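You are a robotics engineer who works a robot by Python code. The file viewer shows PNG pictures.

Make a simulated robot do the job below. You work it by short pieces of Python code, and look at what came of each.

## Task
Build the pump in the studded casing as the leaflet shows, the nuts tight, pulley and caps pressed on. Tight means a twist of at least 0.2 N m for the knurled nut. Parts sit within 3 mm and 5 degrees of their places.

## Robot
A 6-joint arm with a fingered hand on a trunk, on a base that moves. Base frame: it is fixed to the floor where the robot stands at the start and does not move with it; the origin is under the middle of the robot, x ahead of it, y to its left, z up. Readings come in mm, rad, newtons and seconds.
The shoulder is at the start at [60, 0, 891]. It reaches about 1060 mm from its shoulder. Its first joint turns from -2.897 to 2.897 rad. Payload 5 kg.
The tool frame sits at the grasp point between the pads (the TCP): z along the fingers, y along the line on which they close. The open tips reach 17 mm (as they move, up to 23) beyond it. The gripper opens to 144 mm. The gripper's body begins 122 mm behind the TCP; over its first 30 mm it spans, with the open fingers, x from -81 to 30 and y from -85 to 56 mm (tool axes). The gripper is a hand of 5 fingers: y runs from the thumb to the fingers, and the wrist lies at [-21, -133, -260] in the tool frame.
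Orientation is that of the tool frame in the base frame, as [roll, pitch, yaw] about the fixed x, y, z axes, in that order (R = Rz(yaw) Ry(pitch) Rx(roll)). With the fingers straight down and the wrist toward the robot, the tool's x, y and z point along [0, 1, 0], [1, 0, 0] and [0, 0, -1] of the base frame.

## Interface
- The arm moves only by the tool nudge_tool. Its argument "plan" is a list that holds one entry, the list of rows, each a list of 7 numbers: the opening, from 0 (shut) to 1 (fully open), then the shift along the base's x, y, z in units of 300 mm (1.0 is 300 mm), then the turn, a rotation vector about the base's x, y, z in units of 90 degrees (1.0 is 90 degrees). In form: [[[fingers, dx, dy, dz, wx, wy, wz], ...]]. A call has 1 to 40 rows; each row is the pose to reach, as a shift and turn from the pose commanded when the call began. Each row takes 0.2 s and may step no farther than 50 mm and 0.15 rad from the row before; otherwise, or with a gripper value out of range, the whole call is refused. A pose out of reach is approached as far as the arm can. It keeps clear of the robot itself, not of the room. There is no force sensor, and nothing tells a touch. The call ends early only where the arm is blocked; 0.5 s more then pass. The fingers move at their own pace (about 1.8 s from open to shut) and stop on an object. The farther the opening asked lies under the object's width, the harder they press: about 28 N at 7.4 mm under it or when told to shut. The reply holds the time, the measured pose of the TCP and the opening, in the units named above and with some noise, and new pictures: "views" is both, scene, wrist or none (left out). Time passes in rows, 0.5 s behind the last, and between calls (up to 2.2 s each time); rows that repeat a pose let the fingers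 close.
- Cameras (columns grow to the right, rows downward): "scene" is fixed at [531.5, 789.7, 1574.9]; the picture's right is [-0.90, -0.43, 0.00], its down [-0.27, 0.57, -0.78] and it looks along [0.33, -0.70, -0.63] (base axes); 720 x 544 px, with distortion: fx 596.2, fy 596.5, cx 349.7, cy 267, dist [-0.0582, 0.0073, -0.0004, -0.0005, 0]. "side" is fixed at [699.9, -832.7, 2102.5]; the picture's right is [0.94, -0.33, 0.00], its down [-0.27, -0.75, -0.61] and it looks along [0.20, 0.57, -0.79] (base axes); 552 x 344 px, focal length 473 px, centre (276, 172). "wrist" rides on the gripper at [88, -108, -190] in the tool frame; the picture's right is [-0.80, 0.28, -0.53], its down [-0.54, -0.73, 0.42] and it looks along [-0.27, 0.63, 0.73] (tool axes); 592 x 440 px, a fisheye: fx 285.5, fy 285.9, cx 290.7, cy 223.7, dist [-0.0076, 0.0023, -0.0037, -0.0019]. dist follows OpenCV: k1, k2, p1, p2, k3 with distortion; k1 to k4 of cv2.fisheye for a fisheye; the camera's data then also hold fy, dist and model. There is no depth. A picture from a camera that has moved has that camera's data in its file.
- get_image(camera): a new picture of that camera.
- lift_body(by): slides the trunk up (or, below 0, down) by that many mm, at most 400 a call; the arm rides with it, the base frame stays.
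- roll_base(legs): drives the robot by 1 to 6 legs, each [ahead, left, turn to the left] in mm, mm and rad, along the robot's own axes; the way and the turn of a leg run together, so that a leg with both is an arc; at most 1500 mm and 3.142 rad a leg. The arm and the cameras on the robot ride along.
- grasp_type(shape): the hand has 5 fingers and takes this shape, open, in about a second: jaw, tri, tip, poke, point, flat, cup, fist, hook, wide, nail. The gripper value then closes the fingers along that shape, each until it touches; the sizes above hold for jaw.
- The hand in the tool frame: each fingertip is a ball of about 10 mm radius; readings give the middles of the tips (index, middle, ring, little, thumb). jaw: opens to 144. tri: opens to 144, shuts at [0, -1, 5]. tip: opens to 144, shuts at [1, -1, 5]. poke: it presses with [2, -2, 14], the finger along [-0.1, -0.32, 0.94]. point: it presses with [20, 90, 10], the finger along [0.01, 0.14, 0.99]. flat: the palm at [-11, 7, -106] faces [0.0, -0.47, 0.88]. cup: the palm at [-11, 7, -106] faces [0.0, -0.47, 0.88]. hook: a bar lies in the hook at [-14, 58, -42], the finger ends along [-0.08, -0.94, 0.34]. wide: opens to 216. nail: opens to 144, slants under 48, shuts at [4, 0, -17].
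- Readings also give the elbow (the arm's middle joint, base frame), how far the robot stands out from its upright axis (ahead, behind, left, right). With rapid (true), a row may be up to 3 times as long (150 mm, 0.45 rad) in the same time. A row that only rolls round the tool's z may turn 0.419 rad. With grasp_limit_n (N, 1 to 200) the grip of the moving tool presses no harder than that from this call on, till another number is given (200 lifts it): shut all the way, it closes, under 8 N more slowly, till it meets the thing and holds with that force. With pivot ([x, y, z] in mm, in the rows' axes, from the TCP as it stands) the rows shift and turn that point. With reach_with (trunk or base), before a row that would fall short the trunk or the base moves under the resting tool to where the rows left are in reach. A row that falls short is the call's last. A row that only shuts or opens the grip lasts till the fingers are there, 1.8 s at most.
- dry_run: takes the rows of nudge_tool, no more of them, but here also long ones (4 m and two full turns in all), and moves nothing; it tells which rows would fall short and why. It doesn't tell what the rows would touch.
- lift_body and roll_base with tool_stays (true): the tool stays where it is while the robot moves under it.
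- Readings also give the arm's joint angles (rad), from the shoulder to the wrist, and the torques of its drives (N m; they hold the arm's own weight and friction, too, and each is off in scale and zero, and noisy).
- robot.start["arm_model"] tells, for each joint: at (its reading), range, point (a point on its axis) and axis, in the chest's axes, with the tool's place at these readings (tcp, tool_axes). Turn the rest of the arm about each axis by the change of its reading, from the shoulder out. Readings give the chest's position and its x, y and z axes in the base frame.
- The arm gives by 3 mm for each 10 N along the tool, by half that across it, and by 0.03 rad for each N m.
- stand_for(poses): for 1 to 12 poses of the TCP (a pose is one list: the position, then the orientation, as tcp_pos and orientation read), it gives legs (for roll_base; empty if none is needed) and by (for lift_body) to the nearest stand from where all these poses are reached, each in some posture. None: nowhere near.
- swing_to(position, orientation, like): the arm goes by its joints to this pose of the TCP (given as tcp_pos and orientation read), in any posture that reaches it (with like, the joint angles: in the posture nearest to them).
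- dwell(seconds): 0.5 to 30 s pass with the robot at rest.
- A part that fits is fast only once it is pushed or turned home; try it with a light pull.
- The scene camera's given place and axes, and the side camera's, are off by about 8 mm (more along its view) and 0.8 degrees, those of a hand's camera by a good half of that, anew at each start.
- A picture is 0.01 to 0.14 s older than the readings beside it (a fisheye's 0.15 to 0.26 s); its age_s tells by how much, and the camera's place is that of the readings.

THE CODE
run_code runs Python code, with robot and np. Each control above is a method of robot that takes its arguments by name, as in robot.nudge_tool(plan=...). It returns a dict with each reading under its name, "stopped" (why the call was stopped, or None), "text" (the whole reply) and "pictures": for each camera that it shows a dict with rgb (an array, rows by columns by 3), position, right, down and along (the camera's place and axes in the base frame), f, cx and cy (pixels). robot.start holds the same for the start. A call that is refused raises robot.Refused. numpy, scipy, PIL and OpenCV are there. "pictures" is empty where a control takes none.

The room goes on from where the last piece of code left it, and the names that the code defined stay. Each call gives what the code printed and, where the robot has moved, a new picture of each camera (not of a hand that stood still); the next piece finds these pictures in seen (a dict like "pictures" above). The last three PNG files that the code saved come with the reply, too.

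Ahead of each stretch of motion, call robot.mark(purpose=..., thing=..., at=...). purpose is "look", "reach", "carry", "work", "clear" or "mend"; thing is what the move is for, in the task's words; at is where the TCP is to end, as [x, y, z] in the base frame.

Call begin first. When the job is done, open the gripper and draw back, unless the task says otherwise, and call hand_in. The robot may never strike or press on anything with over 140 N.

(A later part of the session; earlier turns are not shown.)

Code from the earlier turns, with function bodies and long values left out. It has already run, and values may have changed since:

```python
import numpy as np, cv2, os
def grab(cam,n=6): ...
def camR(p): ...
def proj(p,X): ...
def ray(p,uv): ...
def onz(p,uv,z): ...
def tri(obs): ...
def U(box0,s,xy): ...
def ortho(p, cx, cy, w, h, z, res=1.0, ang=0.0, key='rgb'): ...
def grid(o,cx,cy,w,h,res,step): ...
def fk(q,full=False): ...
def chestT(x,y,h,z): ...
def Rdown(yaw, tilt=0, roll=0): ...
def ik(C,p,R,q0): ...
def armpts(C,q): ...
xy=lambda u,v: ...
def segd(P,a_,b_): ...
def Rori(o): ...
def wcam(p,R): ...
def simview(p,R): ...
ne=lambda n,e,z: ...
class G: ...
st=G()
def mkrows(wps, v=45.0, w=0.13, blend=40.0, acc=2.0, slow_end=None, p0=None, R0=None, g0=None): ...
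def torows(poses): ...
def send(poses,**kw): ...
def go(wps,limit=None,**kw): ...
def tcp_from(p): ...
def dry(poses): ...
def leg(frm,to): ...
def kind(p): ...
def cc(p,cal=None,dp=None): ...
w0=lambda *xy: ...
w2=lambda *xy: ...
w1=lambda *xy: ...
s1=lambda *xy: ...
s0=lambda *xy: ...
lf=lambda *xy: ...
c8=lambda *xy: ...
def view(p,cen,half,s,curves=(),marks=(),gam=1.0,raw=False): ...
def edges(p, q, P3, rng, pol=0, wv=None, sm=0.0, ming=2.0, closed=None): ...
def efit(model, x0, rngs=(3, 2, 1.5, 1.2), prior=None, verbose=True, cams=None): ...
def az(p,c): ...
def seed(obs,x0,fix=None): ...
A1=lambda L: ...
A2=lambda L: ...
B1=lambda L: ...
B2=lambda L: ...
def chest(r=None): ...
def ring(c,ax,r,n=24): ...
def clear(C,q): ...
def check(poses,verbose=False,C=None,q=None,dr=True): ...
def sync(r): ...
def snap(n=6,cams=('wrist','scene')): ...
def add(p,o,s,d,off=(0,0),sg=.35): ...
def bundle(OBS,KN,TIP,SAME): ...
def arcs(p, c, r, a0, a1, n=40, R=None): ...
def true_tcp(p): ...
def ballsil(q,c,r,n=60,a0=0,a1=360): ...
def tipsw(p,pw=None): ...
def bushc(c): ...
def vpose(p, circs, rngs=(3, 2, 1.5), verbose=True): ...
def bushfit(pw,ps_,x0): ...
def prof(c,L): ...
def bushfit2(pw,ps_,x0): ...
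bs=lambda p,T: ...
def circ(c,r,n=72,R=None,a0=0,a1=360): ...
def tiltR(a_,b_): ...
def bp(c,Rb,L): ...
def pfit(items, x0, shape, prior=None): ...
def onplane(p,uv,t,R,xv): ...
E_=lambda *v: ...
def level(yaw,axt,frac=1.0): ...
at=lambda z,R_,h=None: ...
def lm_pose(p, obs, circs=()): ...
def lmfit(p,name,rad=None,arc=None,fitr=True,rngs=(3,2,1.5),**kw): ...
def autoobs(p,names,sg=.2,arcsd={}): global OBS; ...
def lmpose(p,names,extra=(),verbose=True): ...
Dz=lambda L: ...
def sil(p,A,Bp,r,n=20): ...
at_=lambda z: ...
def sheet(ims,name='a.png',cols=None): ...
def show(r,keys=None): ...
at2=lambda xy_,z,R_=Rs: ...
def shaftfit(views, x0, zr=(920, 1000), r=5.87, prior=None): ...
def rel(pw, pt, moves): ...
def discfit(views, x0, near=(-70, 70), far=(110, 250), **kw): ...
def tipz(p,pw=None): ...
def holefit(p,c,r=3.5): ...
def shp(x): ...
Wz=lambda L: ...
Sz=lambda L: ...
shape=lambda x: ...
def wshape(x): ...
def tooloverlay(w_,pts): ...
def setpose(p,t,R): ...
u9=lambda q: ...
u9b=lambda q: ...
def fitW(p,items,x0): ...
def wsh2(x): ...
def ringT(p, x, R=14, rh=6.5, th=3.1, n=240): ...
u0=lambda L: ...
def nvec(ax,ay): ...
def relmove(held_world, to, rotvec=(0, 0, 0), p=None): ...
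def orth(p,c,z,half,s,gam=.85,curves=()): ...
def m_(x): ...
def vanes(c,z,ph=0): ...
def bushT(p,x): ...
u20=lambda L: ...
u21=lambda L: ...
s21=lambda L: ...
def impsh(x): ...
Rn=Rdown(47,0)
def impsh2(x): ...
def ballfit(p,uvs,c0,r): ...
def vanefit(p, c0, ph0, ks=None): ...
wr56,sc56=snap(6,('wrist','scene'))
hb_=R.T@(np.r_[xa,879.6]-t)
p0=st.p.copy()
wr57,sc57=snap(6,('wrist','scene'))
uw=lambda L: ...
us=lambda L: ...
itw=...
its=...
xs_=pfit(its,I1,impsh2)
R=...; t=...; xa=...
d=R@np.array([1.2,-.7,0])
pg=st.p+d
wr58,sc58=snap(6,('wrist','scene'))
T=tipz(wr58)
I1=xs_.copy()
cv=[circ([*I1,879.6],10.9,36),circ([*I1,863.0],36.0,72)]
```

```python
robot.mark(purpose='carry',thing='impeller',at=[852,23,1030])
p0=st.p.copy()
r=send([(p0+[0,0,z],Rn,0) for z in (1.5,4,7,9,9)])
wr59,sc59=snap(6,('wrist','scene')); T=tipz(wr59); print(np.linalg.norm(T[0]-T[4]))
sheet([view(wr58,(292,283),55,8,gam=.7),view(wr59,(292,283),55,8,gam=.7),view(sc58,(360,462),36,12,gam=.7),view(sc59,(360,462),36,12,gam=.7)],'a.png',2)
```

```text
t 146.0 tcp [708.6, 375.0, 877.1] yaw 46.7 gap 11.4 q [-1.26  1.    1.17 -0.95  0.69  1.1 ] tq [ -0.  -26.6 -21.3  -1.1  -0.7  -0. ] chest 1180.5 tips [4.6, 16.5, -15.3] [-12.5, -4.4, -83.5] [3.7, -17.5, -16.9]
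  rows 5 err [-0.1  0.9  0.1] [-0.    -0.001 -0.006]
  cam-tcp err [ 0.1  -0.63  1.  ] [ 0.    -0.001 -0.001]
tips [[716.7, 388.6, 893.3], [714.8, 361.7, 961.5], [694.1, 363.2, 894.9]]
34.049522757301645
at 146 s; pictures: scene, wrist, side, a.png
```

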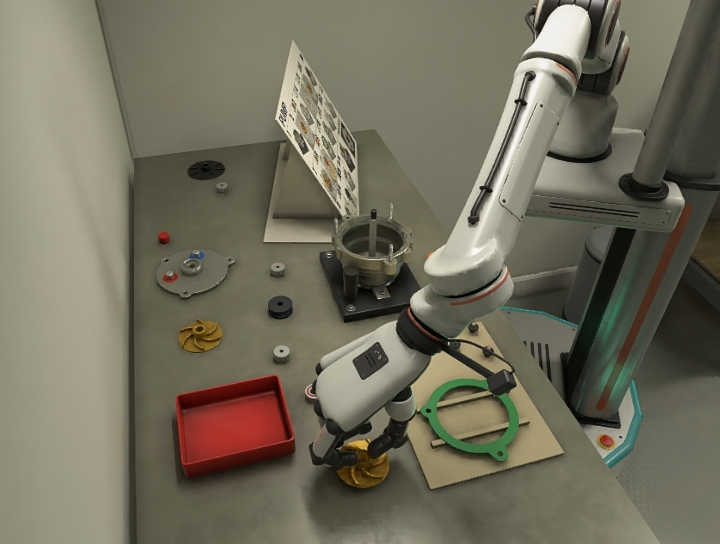

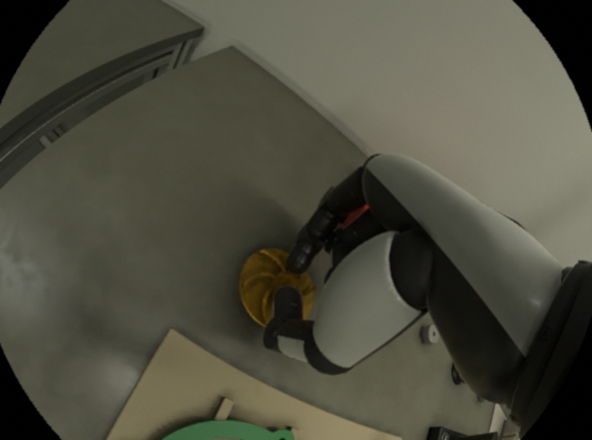

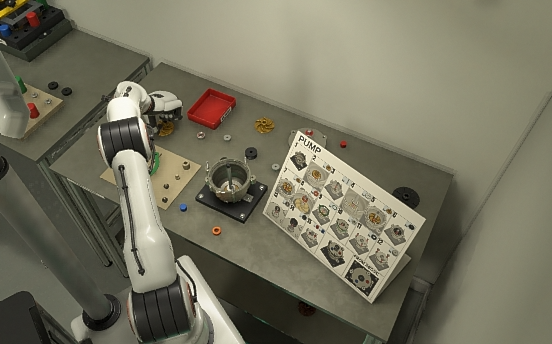

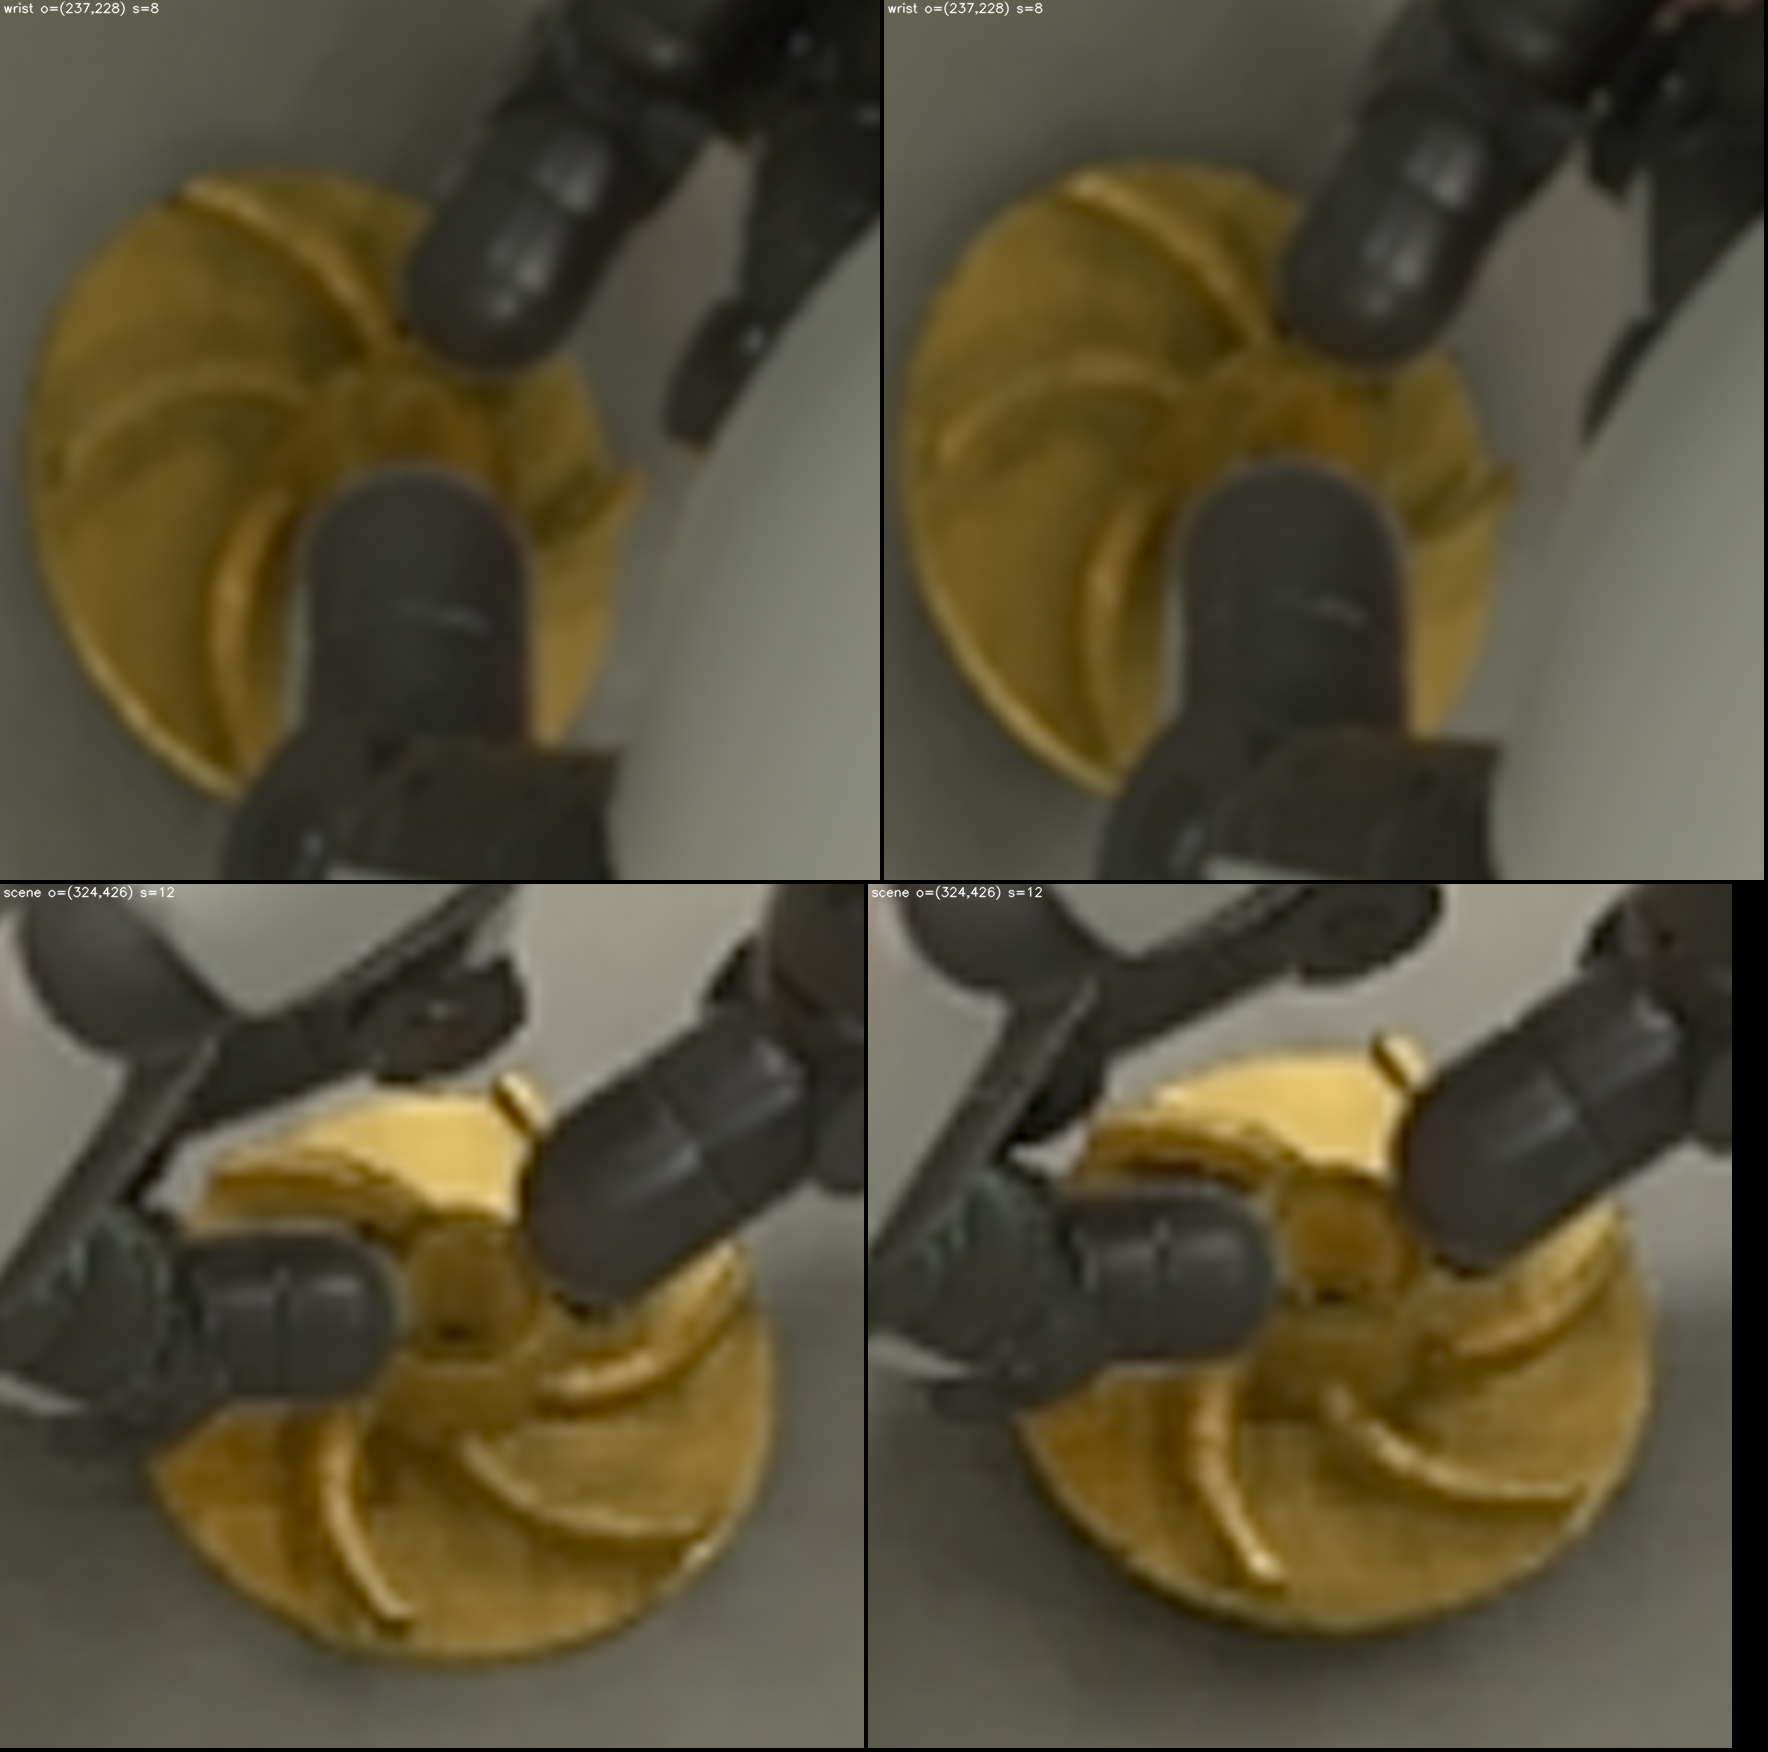

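```python
hI=np.array([4.0,-1.0,-11.0])   # hub top centre in the tool
Rc=Rdown(-5,0)
pH=np.r_[852.5,23.0,1019.5+8+18.7]-Rc@hI-[1.2,0,.3]
ps=mkrows([([715,350,960],Rdown(42),0),([790,170,1052],Rdown(15),0),(pH+[0,0,10],Rc,0),(pH,Rc,0)],v=32,acc=3,blend=[50,80,9],slow_end=(10,6)); ps+=[ps[-1]]
q=check(ps+[(pH-[0,0,40],Rc,0),(pH-[0,0,75],Rc,0)])
robot.mark(purpose='carry',thing='impeller',at=pH.round(0).tolist())
r=send(ps)
wr60,sc60,sd60=snap(6,('wrist','scene','side'))
lmpose(wr60,['nutA','nutB','pulley','bear','bolt2','bolt3'])
T=tipz(wr60); print(np.linalg.norm(T[0]-T[4])); m=(T[0]+T[4])/2-[0,0,12]
def impT(p,x,n=240):
    t,Rt=true_tcp(p); nw=Rt@nvec(x[3],x[4]); e1=np.cross(Rt[:,1],nw); e1/=np.linalg.norm(e1); M=np.stack([e1,np.cross(nw,e1),nw],1); c=t+Rt@x[:3]
    return [circ(c-16.6*nw,36.0,n,M),circ(c,6.3,n//3,M),circ(c-18.4*nw,36.0,n,M),circ(c,10.9,n//3,M)]
SH=[circ([852.5,23,1019.5],4.75,24),circ([852.5,23,1004.5],6,24)]
c2=[c_[::4] for c_ in impT(wr60,np.r_[hI,0,0])]+SH
sheet([view(wr60,m,52,8.5,gam=.8),view(sc60,m,32,14,gam=.8),view(wr60,m,52,8.5,c2,gam=.8),view(sc60,m,32,14,c2,gam=.8)],'a.png',2)
```

```text
n 24 min clear [240  76 212] max dq 0.12 min|q6| 0.69 q end [-1.04  0.31  0.    2.12 -1.19  0.97  1.83]
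every row is in reach
t 150.5 tcp [853.1, 18.6, 1035.4] yaw -5.2 gap 11.2 q [-1.04  0.17  2.07 -1.12  1.12  1.6 ] tq [ -0.2 -15.3 -18.3  -1.8   0.   -0. ] chest 1179.5 tips [4.8, 16.9, -14.8] [-12.5, -4.4, -83.5] [3.7, -17.5, -16.9]
  rows 22 err [ 1.2 -0.3  0.5] [-0.005 -0.001 -0.004]
  cam-tcp err [-0.01  0.47  0.51] [-0.005  0.001  0.001]
dp [ 0.69 -0.6   0.34  0.18 -0.29 -0.51] res [-0.1 -0.1 -0.1  0.1 -0.  -0.1  0.1 -0.1  0.1  0.1  0.1  0. ] true-cmd [ 0.68 -0.12  0.85]
tips [[869.9, 22.2, 1050.5], [847.2, 7.1, 1119.3], [835.5, 24.1, 1052.6]]
34.48158929051851
at 151 s; pictures: scene, wrist, side, a.png
```

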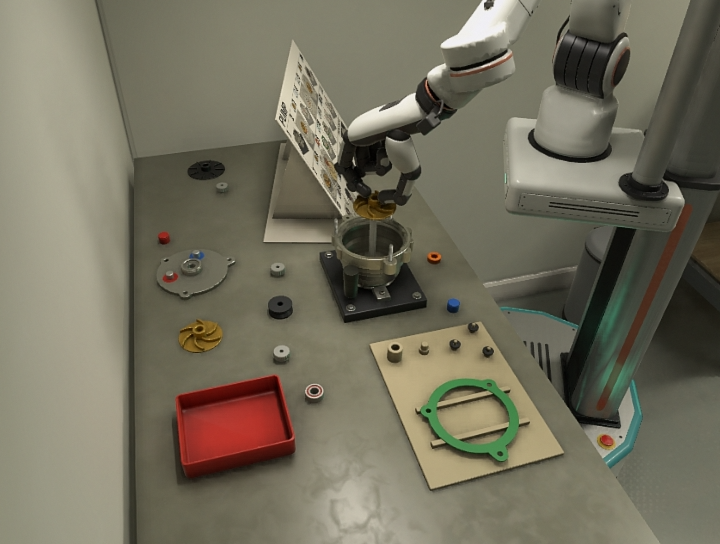

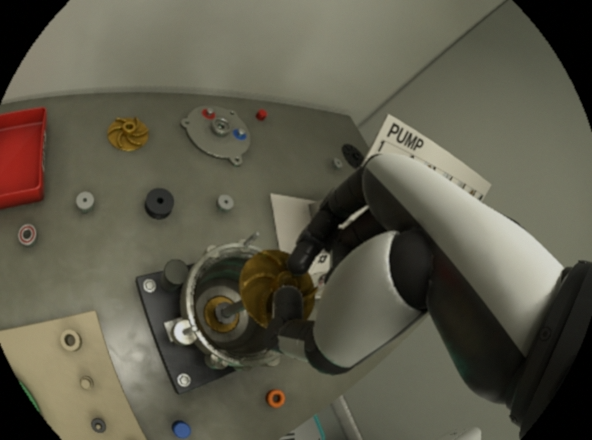

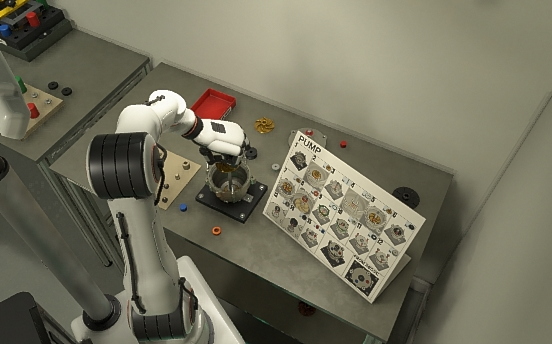

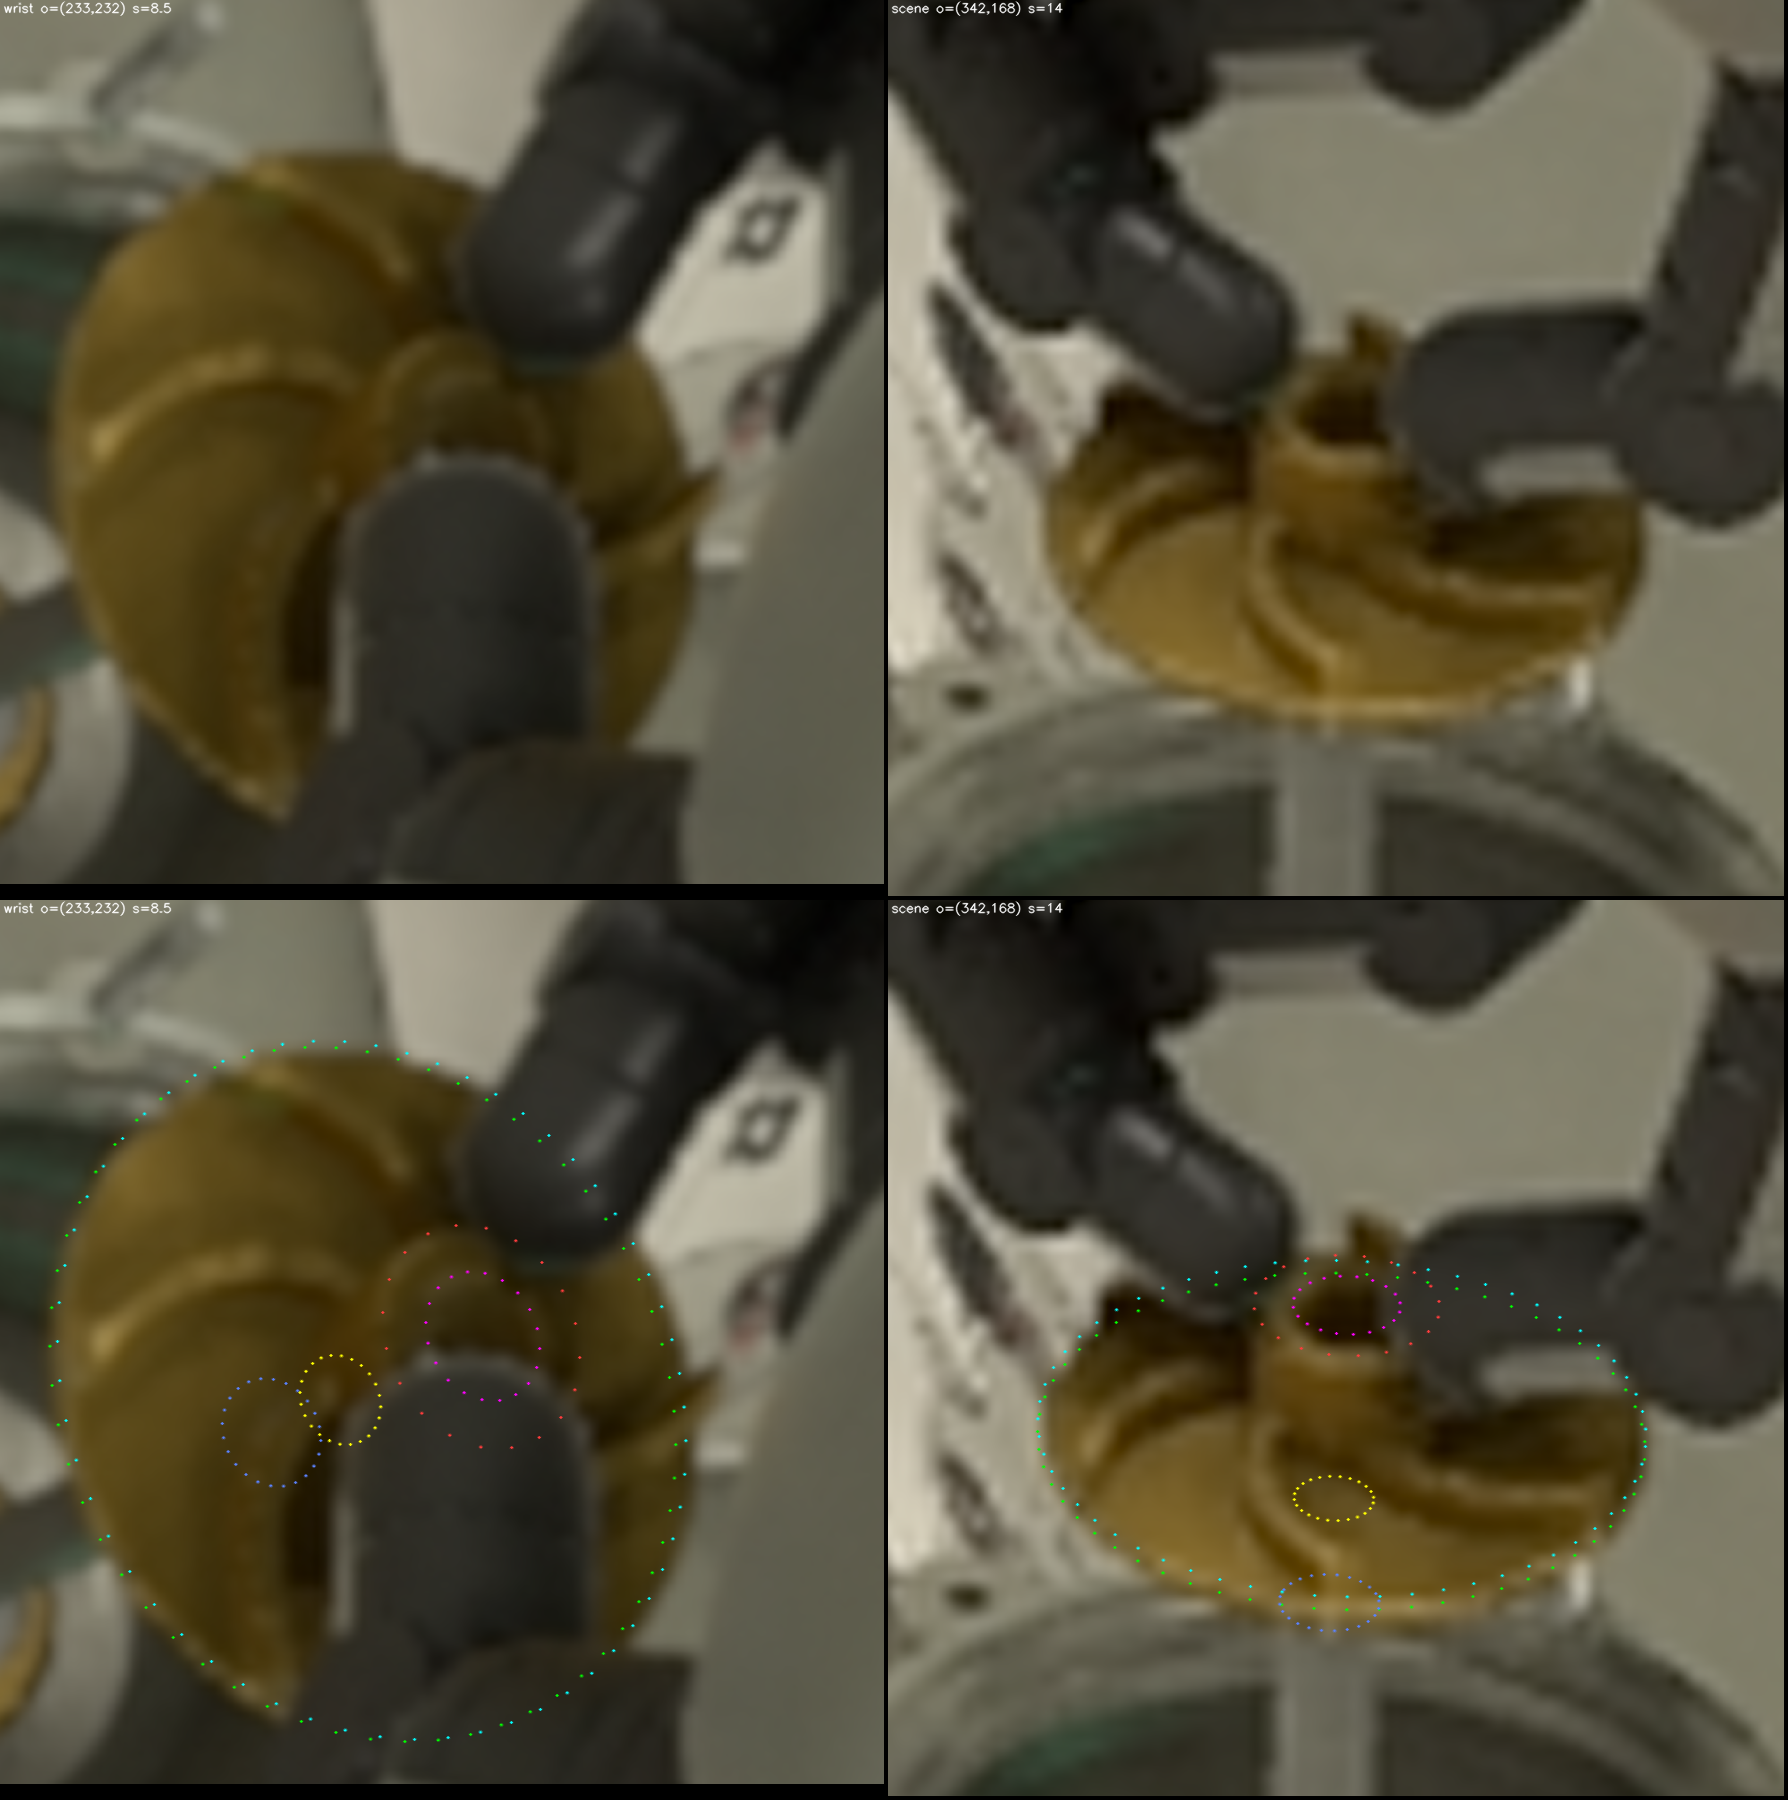

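```python
uw=lambda L:[U((233,232),8.5,q) for q in L]; us=lambda L:[U((342,168),14,(q[0]-888,q[1])) for q in L]
it=[(wr60,0,uw([(330,151),(440,168),(180,190),(660,380),(697,580),(665,690)])),(wr60,2,uw([(52,440),(72,320),(75,590),(160,735),(260,812)])),(wr60,3,uw([(375,400),(400,348),(450,330)])),
    (sc60,0,us([(1044,515),(1648,540),(1075,435),(1620,475)])),(sc60,2,us([(1100,630),(1200,697),(1350,728),(1480,715),(1600,640)])),(sc60,1,us([(1340,444),(1290,410),(1345,378)])),(sc60,3,us([(1340,470),(1255,415)]))]
xi=pfit(it,np.r_[hI,0,0],lambda x:impT(wr60,x),prior=np.array([2,2,2,5,5]))
t,R=true_tcp(wr60); nw=R@nvec(*xi[3:]); c=t+R@xi[:3]; print('top',c.round(2),'bottom',(c-18.4*nw).round(2),'n',nw.round(3))
c2=[c_[::4] for c_ in impT(wr60,xi)]+SH+[circ([852.5,23,960],6,24),circ([852.5,23,899],14,24)]
sheet([view(wr60,m,52,8.5,c2,gam=.8),view(sc60,m-[0,0,15],32,14,c2,gam=.8),view(wr60,[852.5,23,920],32,14,c2[-2:],gam=.8),view(sd60,m,22,20,c2,gam=.8)],'a.png',2)
```

```text
pfit [  4.12  -1.33 -10.17   3.05  -1.26] res [-0.3 -0.   0.3 -0.2  0.2  0.1 -0.6  0.2 -0.5  0.2  0.5 -0.   0.4  0.  -0.2  0.   0.3 -0.6 -0.9 -0.3  0.2  0.4 -0.3  0.1  0.3  0.2  0.2  0.   0.  -0.   0.1
  0.2 -0.1]
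top [ 851.67   23.07 1045.89] bottom [ 851.98   21.98 1027.53] n [-0.017  0.059  0.998]
at 151 s; pictures: a.png
```

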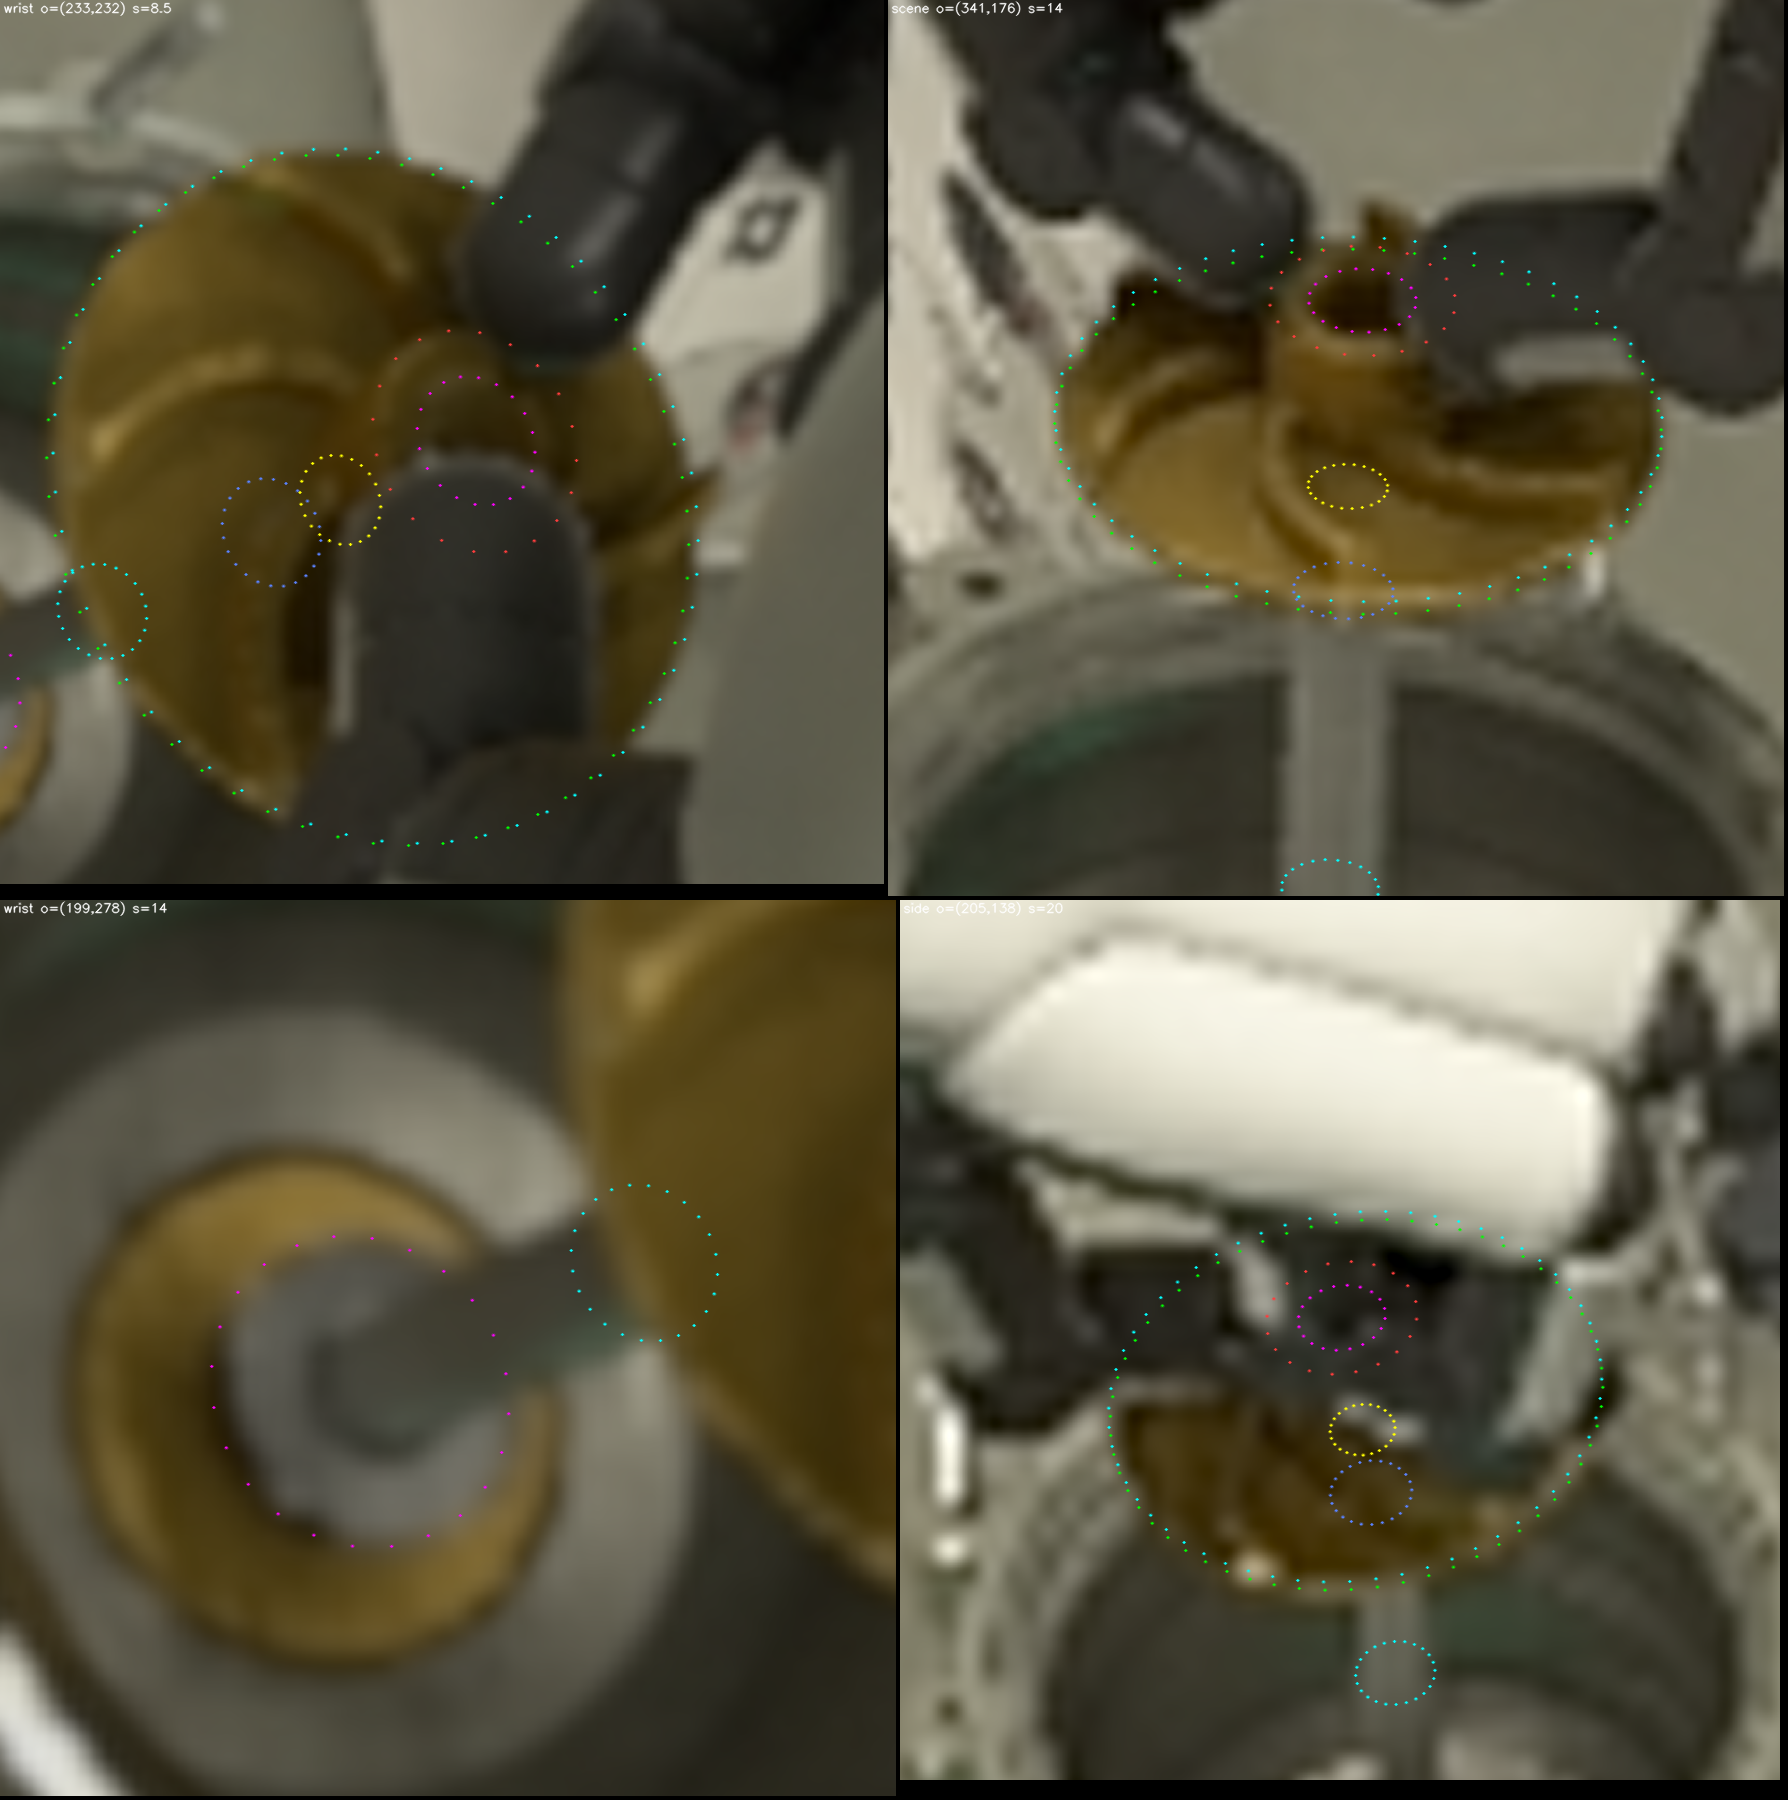

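```python
rv=np.cross(nw,[0,0,1.])*.9
pA,RA=relmove(c-18.4*nw,[852.5,23.0,1022.5],rv,wr60); pB=pA-[0,0,14]
robot.mark(purpose='carry',thing='impeller',at=(pB-[0,0,50]).round(0).tolist())
ps=mkrows([(pA,RA,0),(pB,RA,0)],v=4,blend=1,acc=1); ps+=[ps[-1]]
r=send(ps)
wr61,sc61=snap(6,('wrist','scene'))
lmpose(wr61,['nutA','nutB','pulley','bear','bolt2','bolt3'])
T=tipz(wr61); m=(T[0]+T[4])/2-[0,0,12]
t,R=true_tcp(wr61); nw=R@nvec(*xi[3:]); c=t+R@xi[:3]; print('top',c.round(2),'bottom',(c-18.4*nw).round(2),'n',nw.round(3))
c2=[c_[::4] for c_ in impT(wr61,xi)]+SH+[circ([852.5,23,950],6,24)]
sheet([view(wr61,m,52,8.5,c2,gam=.8),view(sc61,m-[0,0,15],32,14,c2,gam=.8)],'a.png',2)
```

```text
t 152.0 tcp [853.1, 19.2, 1016.5] yaw -5.2 gap 11.2 q [-1.02  0.17  2.12 -1.11  1.    1.7 ] tq [  0.  -14.4 -18.3  -1.6  -0.   -0. ] chest 1179.5 tips [4.8, 16.9, -14.8] [-12.5, -4.4, -83.5] [3.7, -17.5, -16.9]
  rows 7 err [ 0.5 -0.3  0.8] [-0.001  0.002 -0.004]
  cam-tcp err [0.85 0.34 0.62] [-0.002  0.002  0.   ]
dp [-0.57 -0.55  0.4   0.76  0.89 -1.01] res [-0.1 -0.1 -0.   0.1 -0.  -0.1  0.  -0.1  0.   0.1  0.1  0.1] true-cmd [ 0.28 -0.21  1.02]
tips [[870.4, 21.8, 1031.3], [848.9, 2.9, 1099.5], [836.1, 23.6, 1034.2]]
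top [ 852.09   22.99 1027.09] bottom [ 852.08   22.94 1008.69] n [0.001 0.002 1.   ]
at 152 s; pictures: scene, wrist, side, a.png
```

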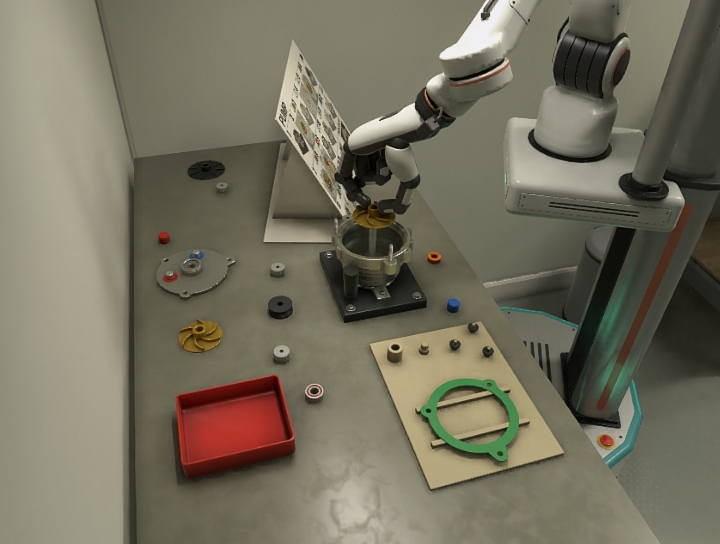

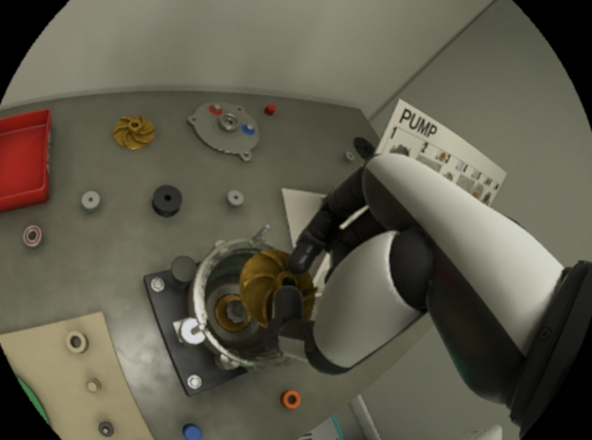

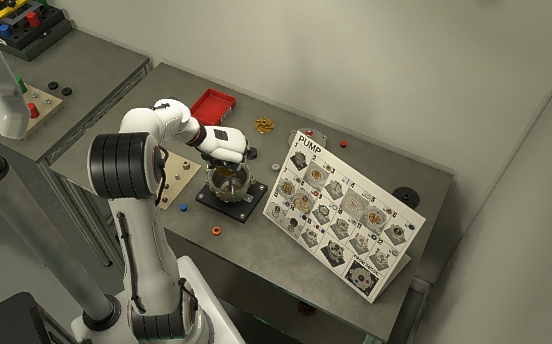

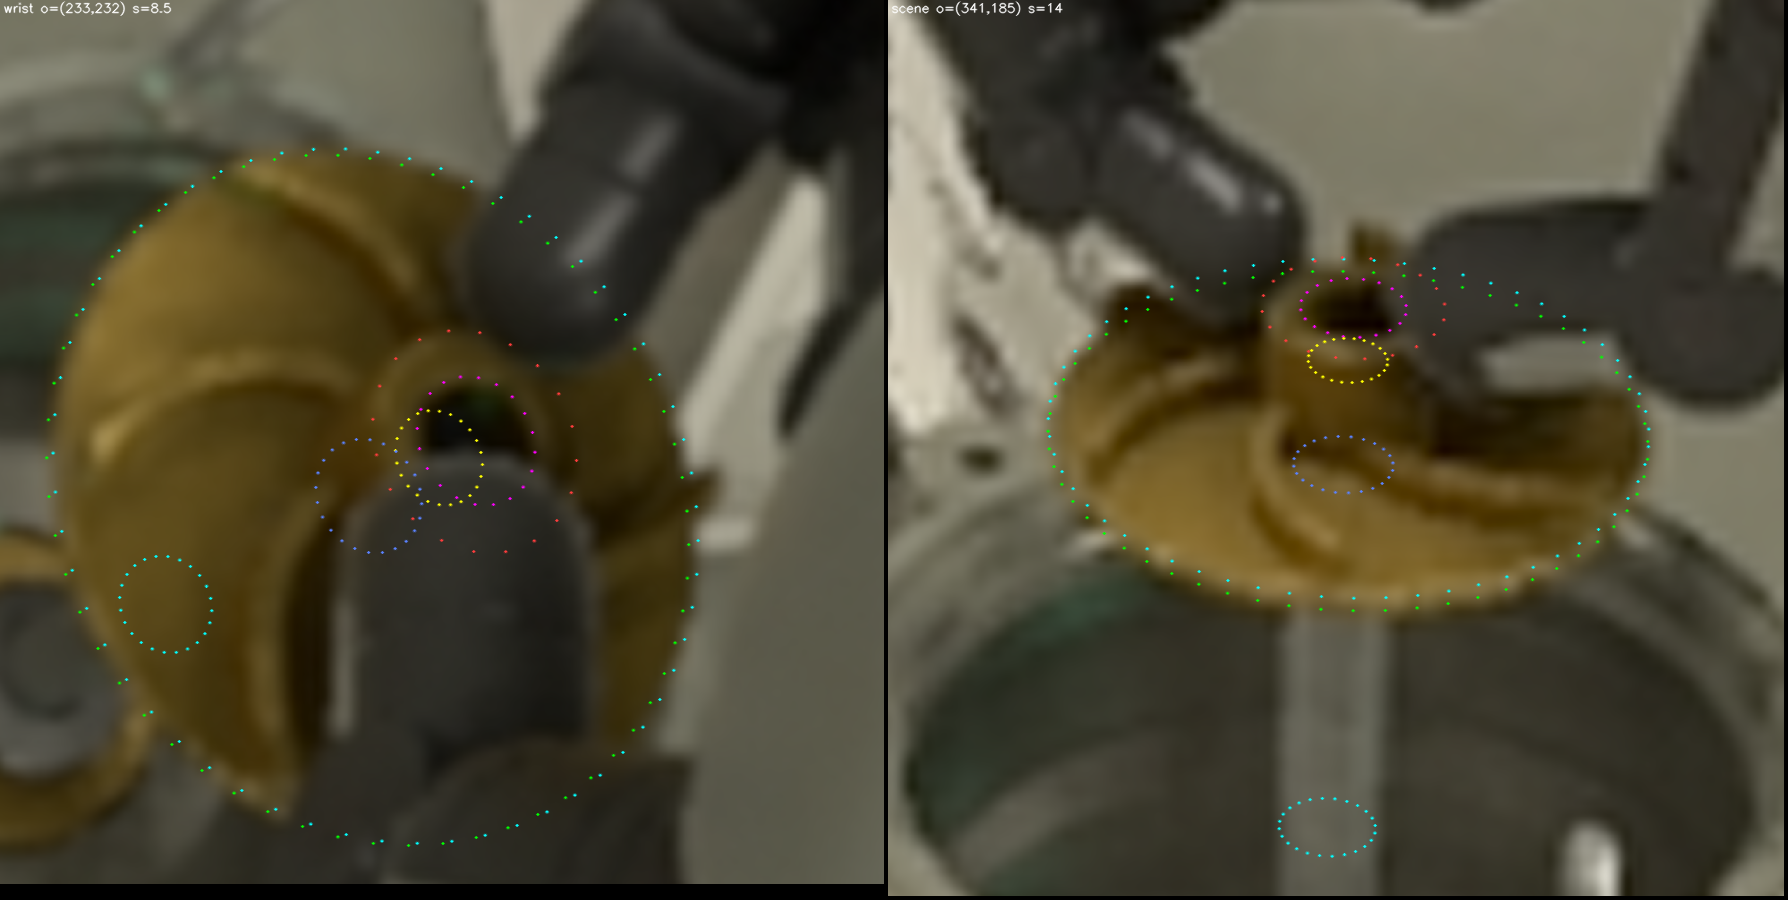

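```python
pC=st.p+[.3,0,-13]
r=send(mkrows([(pC,None,0)],v=3.5,acc=1))
ez=r['tcp_pos'][2]-st.p[2]
if ez<2.5:
    pD=st.p.copy(); pD[2]=963
    r=send(mkrows([(pD,None,0)],v=9,acc=2))
wr62,sc62=snap(4,('wrist','scene'))
T=tipz(wr62); m=(T[0]+T[4])/2-[0,0,12]
c2=[c_[::4] for c_ in impT(wr62,xi)]+SH
sheet([view(wr62,m,62,7,c2,gam=.8),view(sc62,m+[0,0,15],44,10,c2,gam=.8)],'a.png',2)
```

```text
t 153.3 tcp [853.0, 19.3, 1003.1] yaw -5.2 gap 11.2 q [-1.02  0.2   2.13 -1.12  0.98  1.74] tq [ -0.1 -15.  -18.2  -1.7   0.    0.2] chest 1179.5 tips [4.8, 16.9, -14.8] [-12.5, -4.4, -83.5] [3.7, -17.5, -16.9]
  rows 5 err [ 0.1 -0.2  0.4] [-0.001  0.002 -0.004]
t 155.1 tcp [853.0, 19.6, 961.9] yaw -5.2 gap 11.2 q [-1.02  0.28  2.15 -1.18  0.91  1.87] tq [ -0.1 -15.  -16.1  -1.5   0.2   0. ] chest 1179.5 tips [4.8, 16.9, -14.8] [-12.5, -4.4, -83.5] [3.7, -17.5, -16.9]
  rows 7 err [ 0.1  0.1 -1.1] [-0.001  0.002 -0.004]
  cam-tcp err [0.5  1.79 1.22] [ 0.     0.001 -0.   ]
tips [[870.9, 23.8, 978.9], [849.3, 4.8, 1047.0], [836.6, 25.6, 981.7]]
at 155 s; pictures: scene, wrist, side, a.png
```

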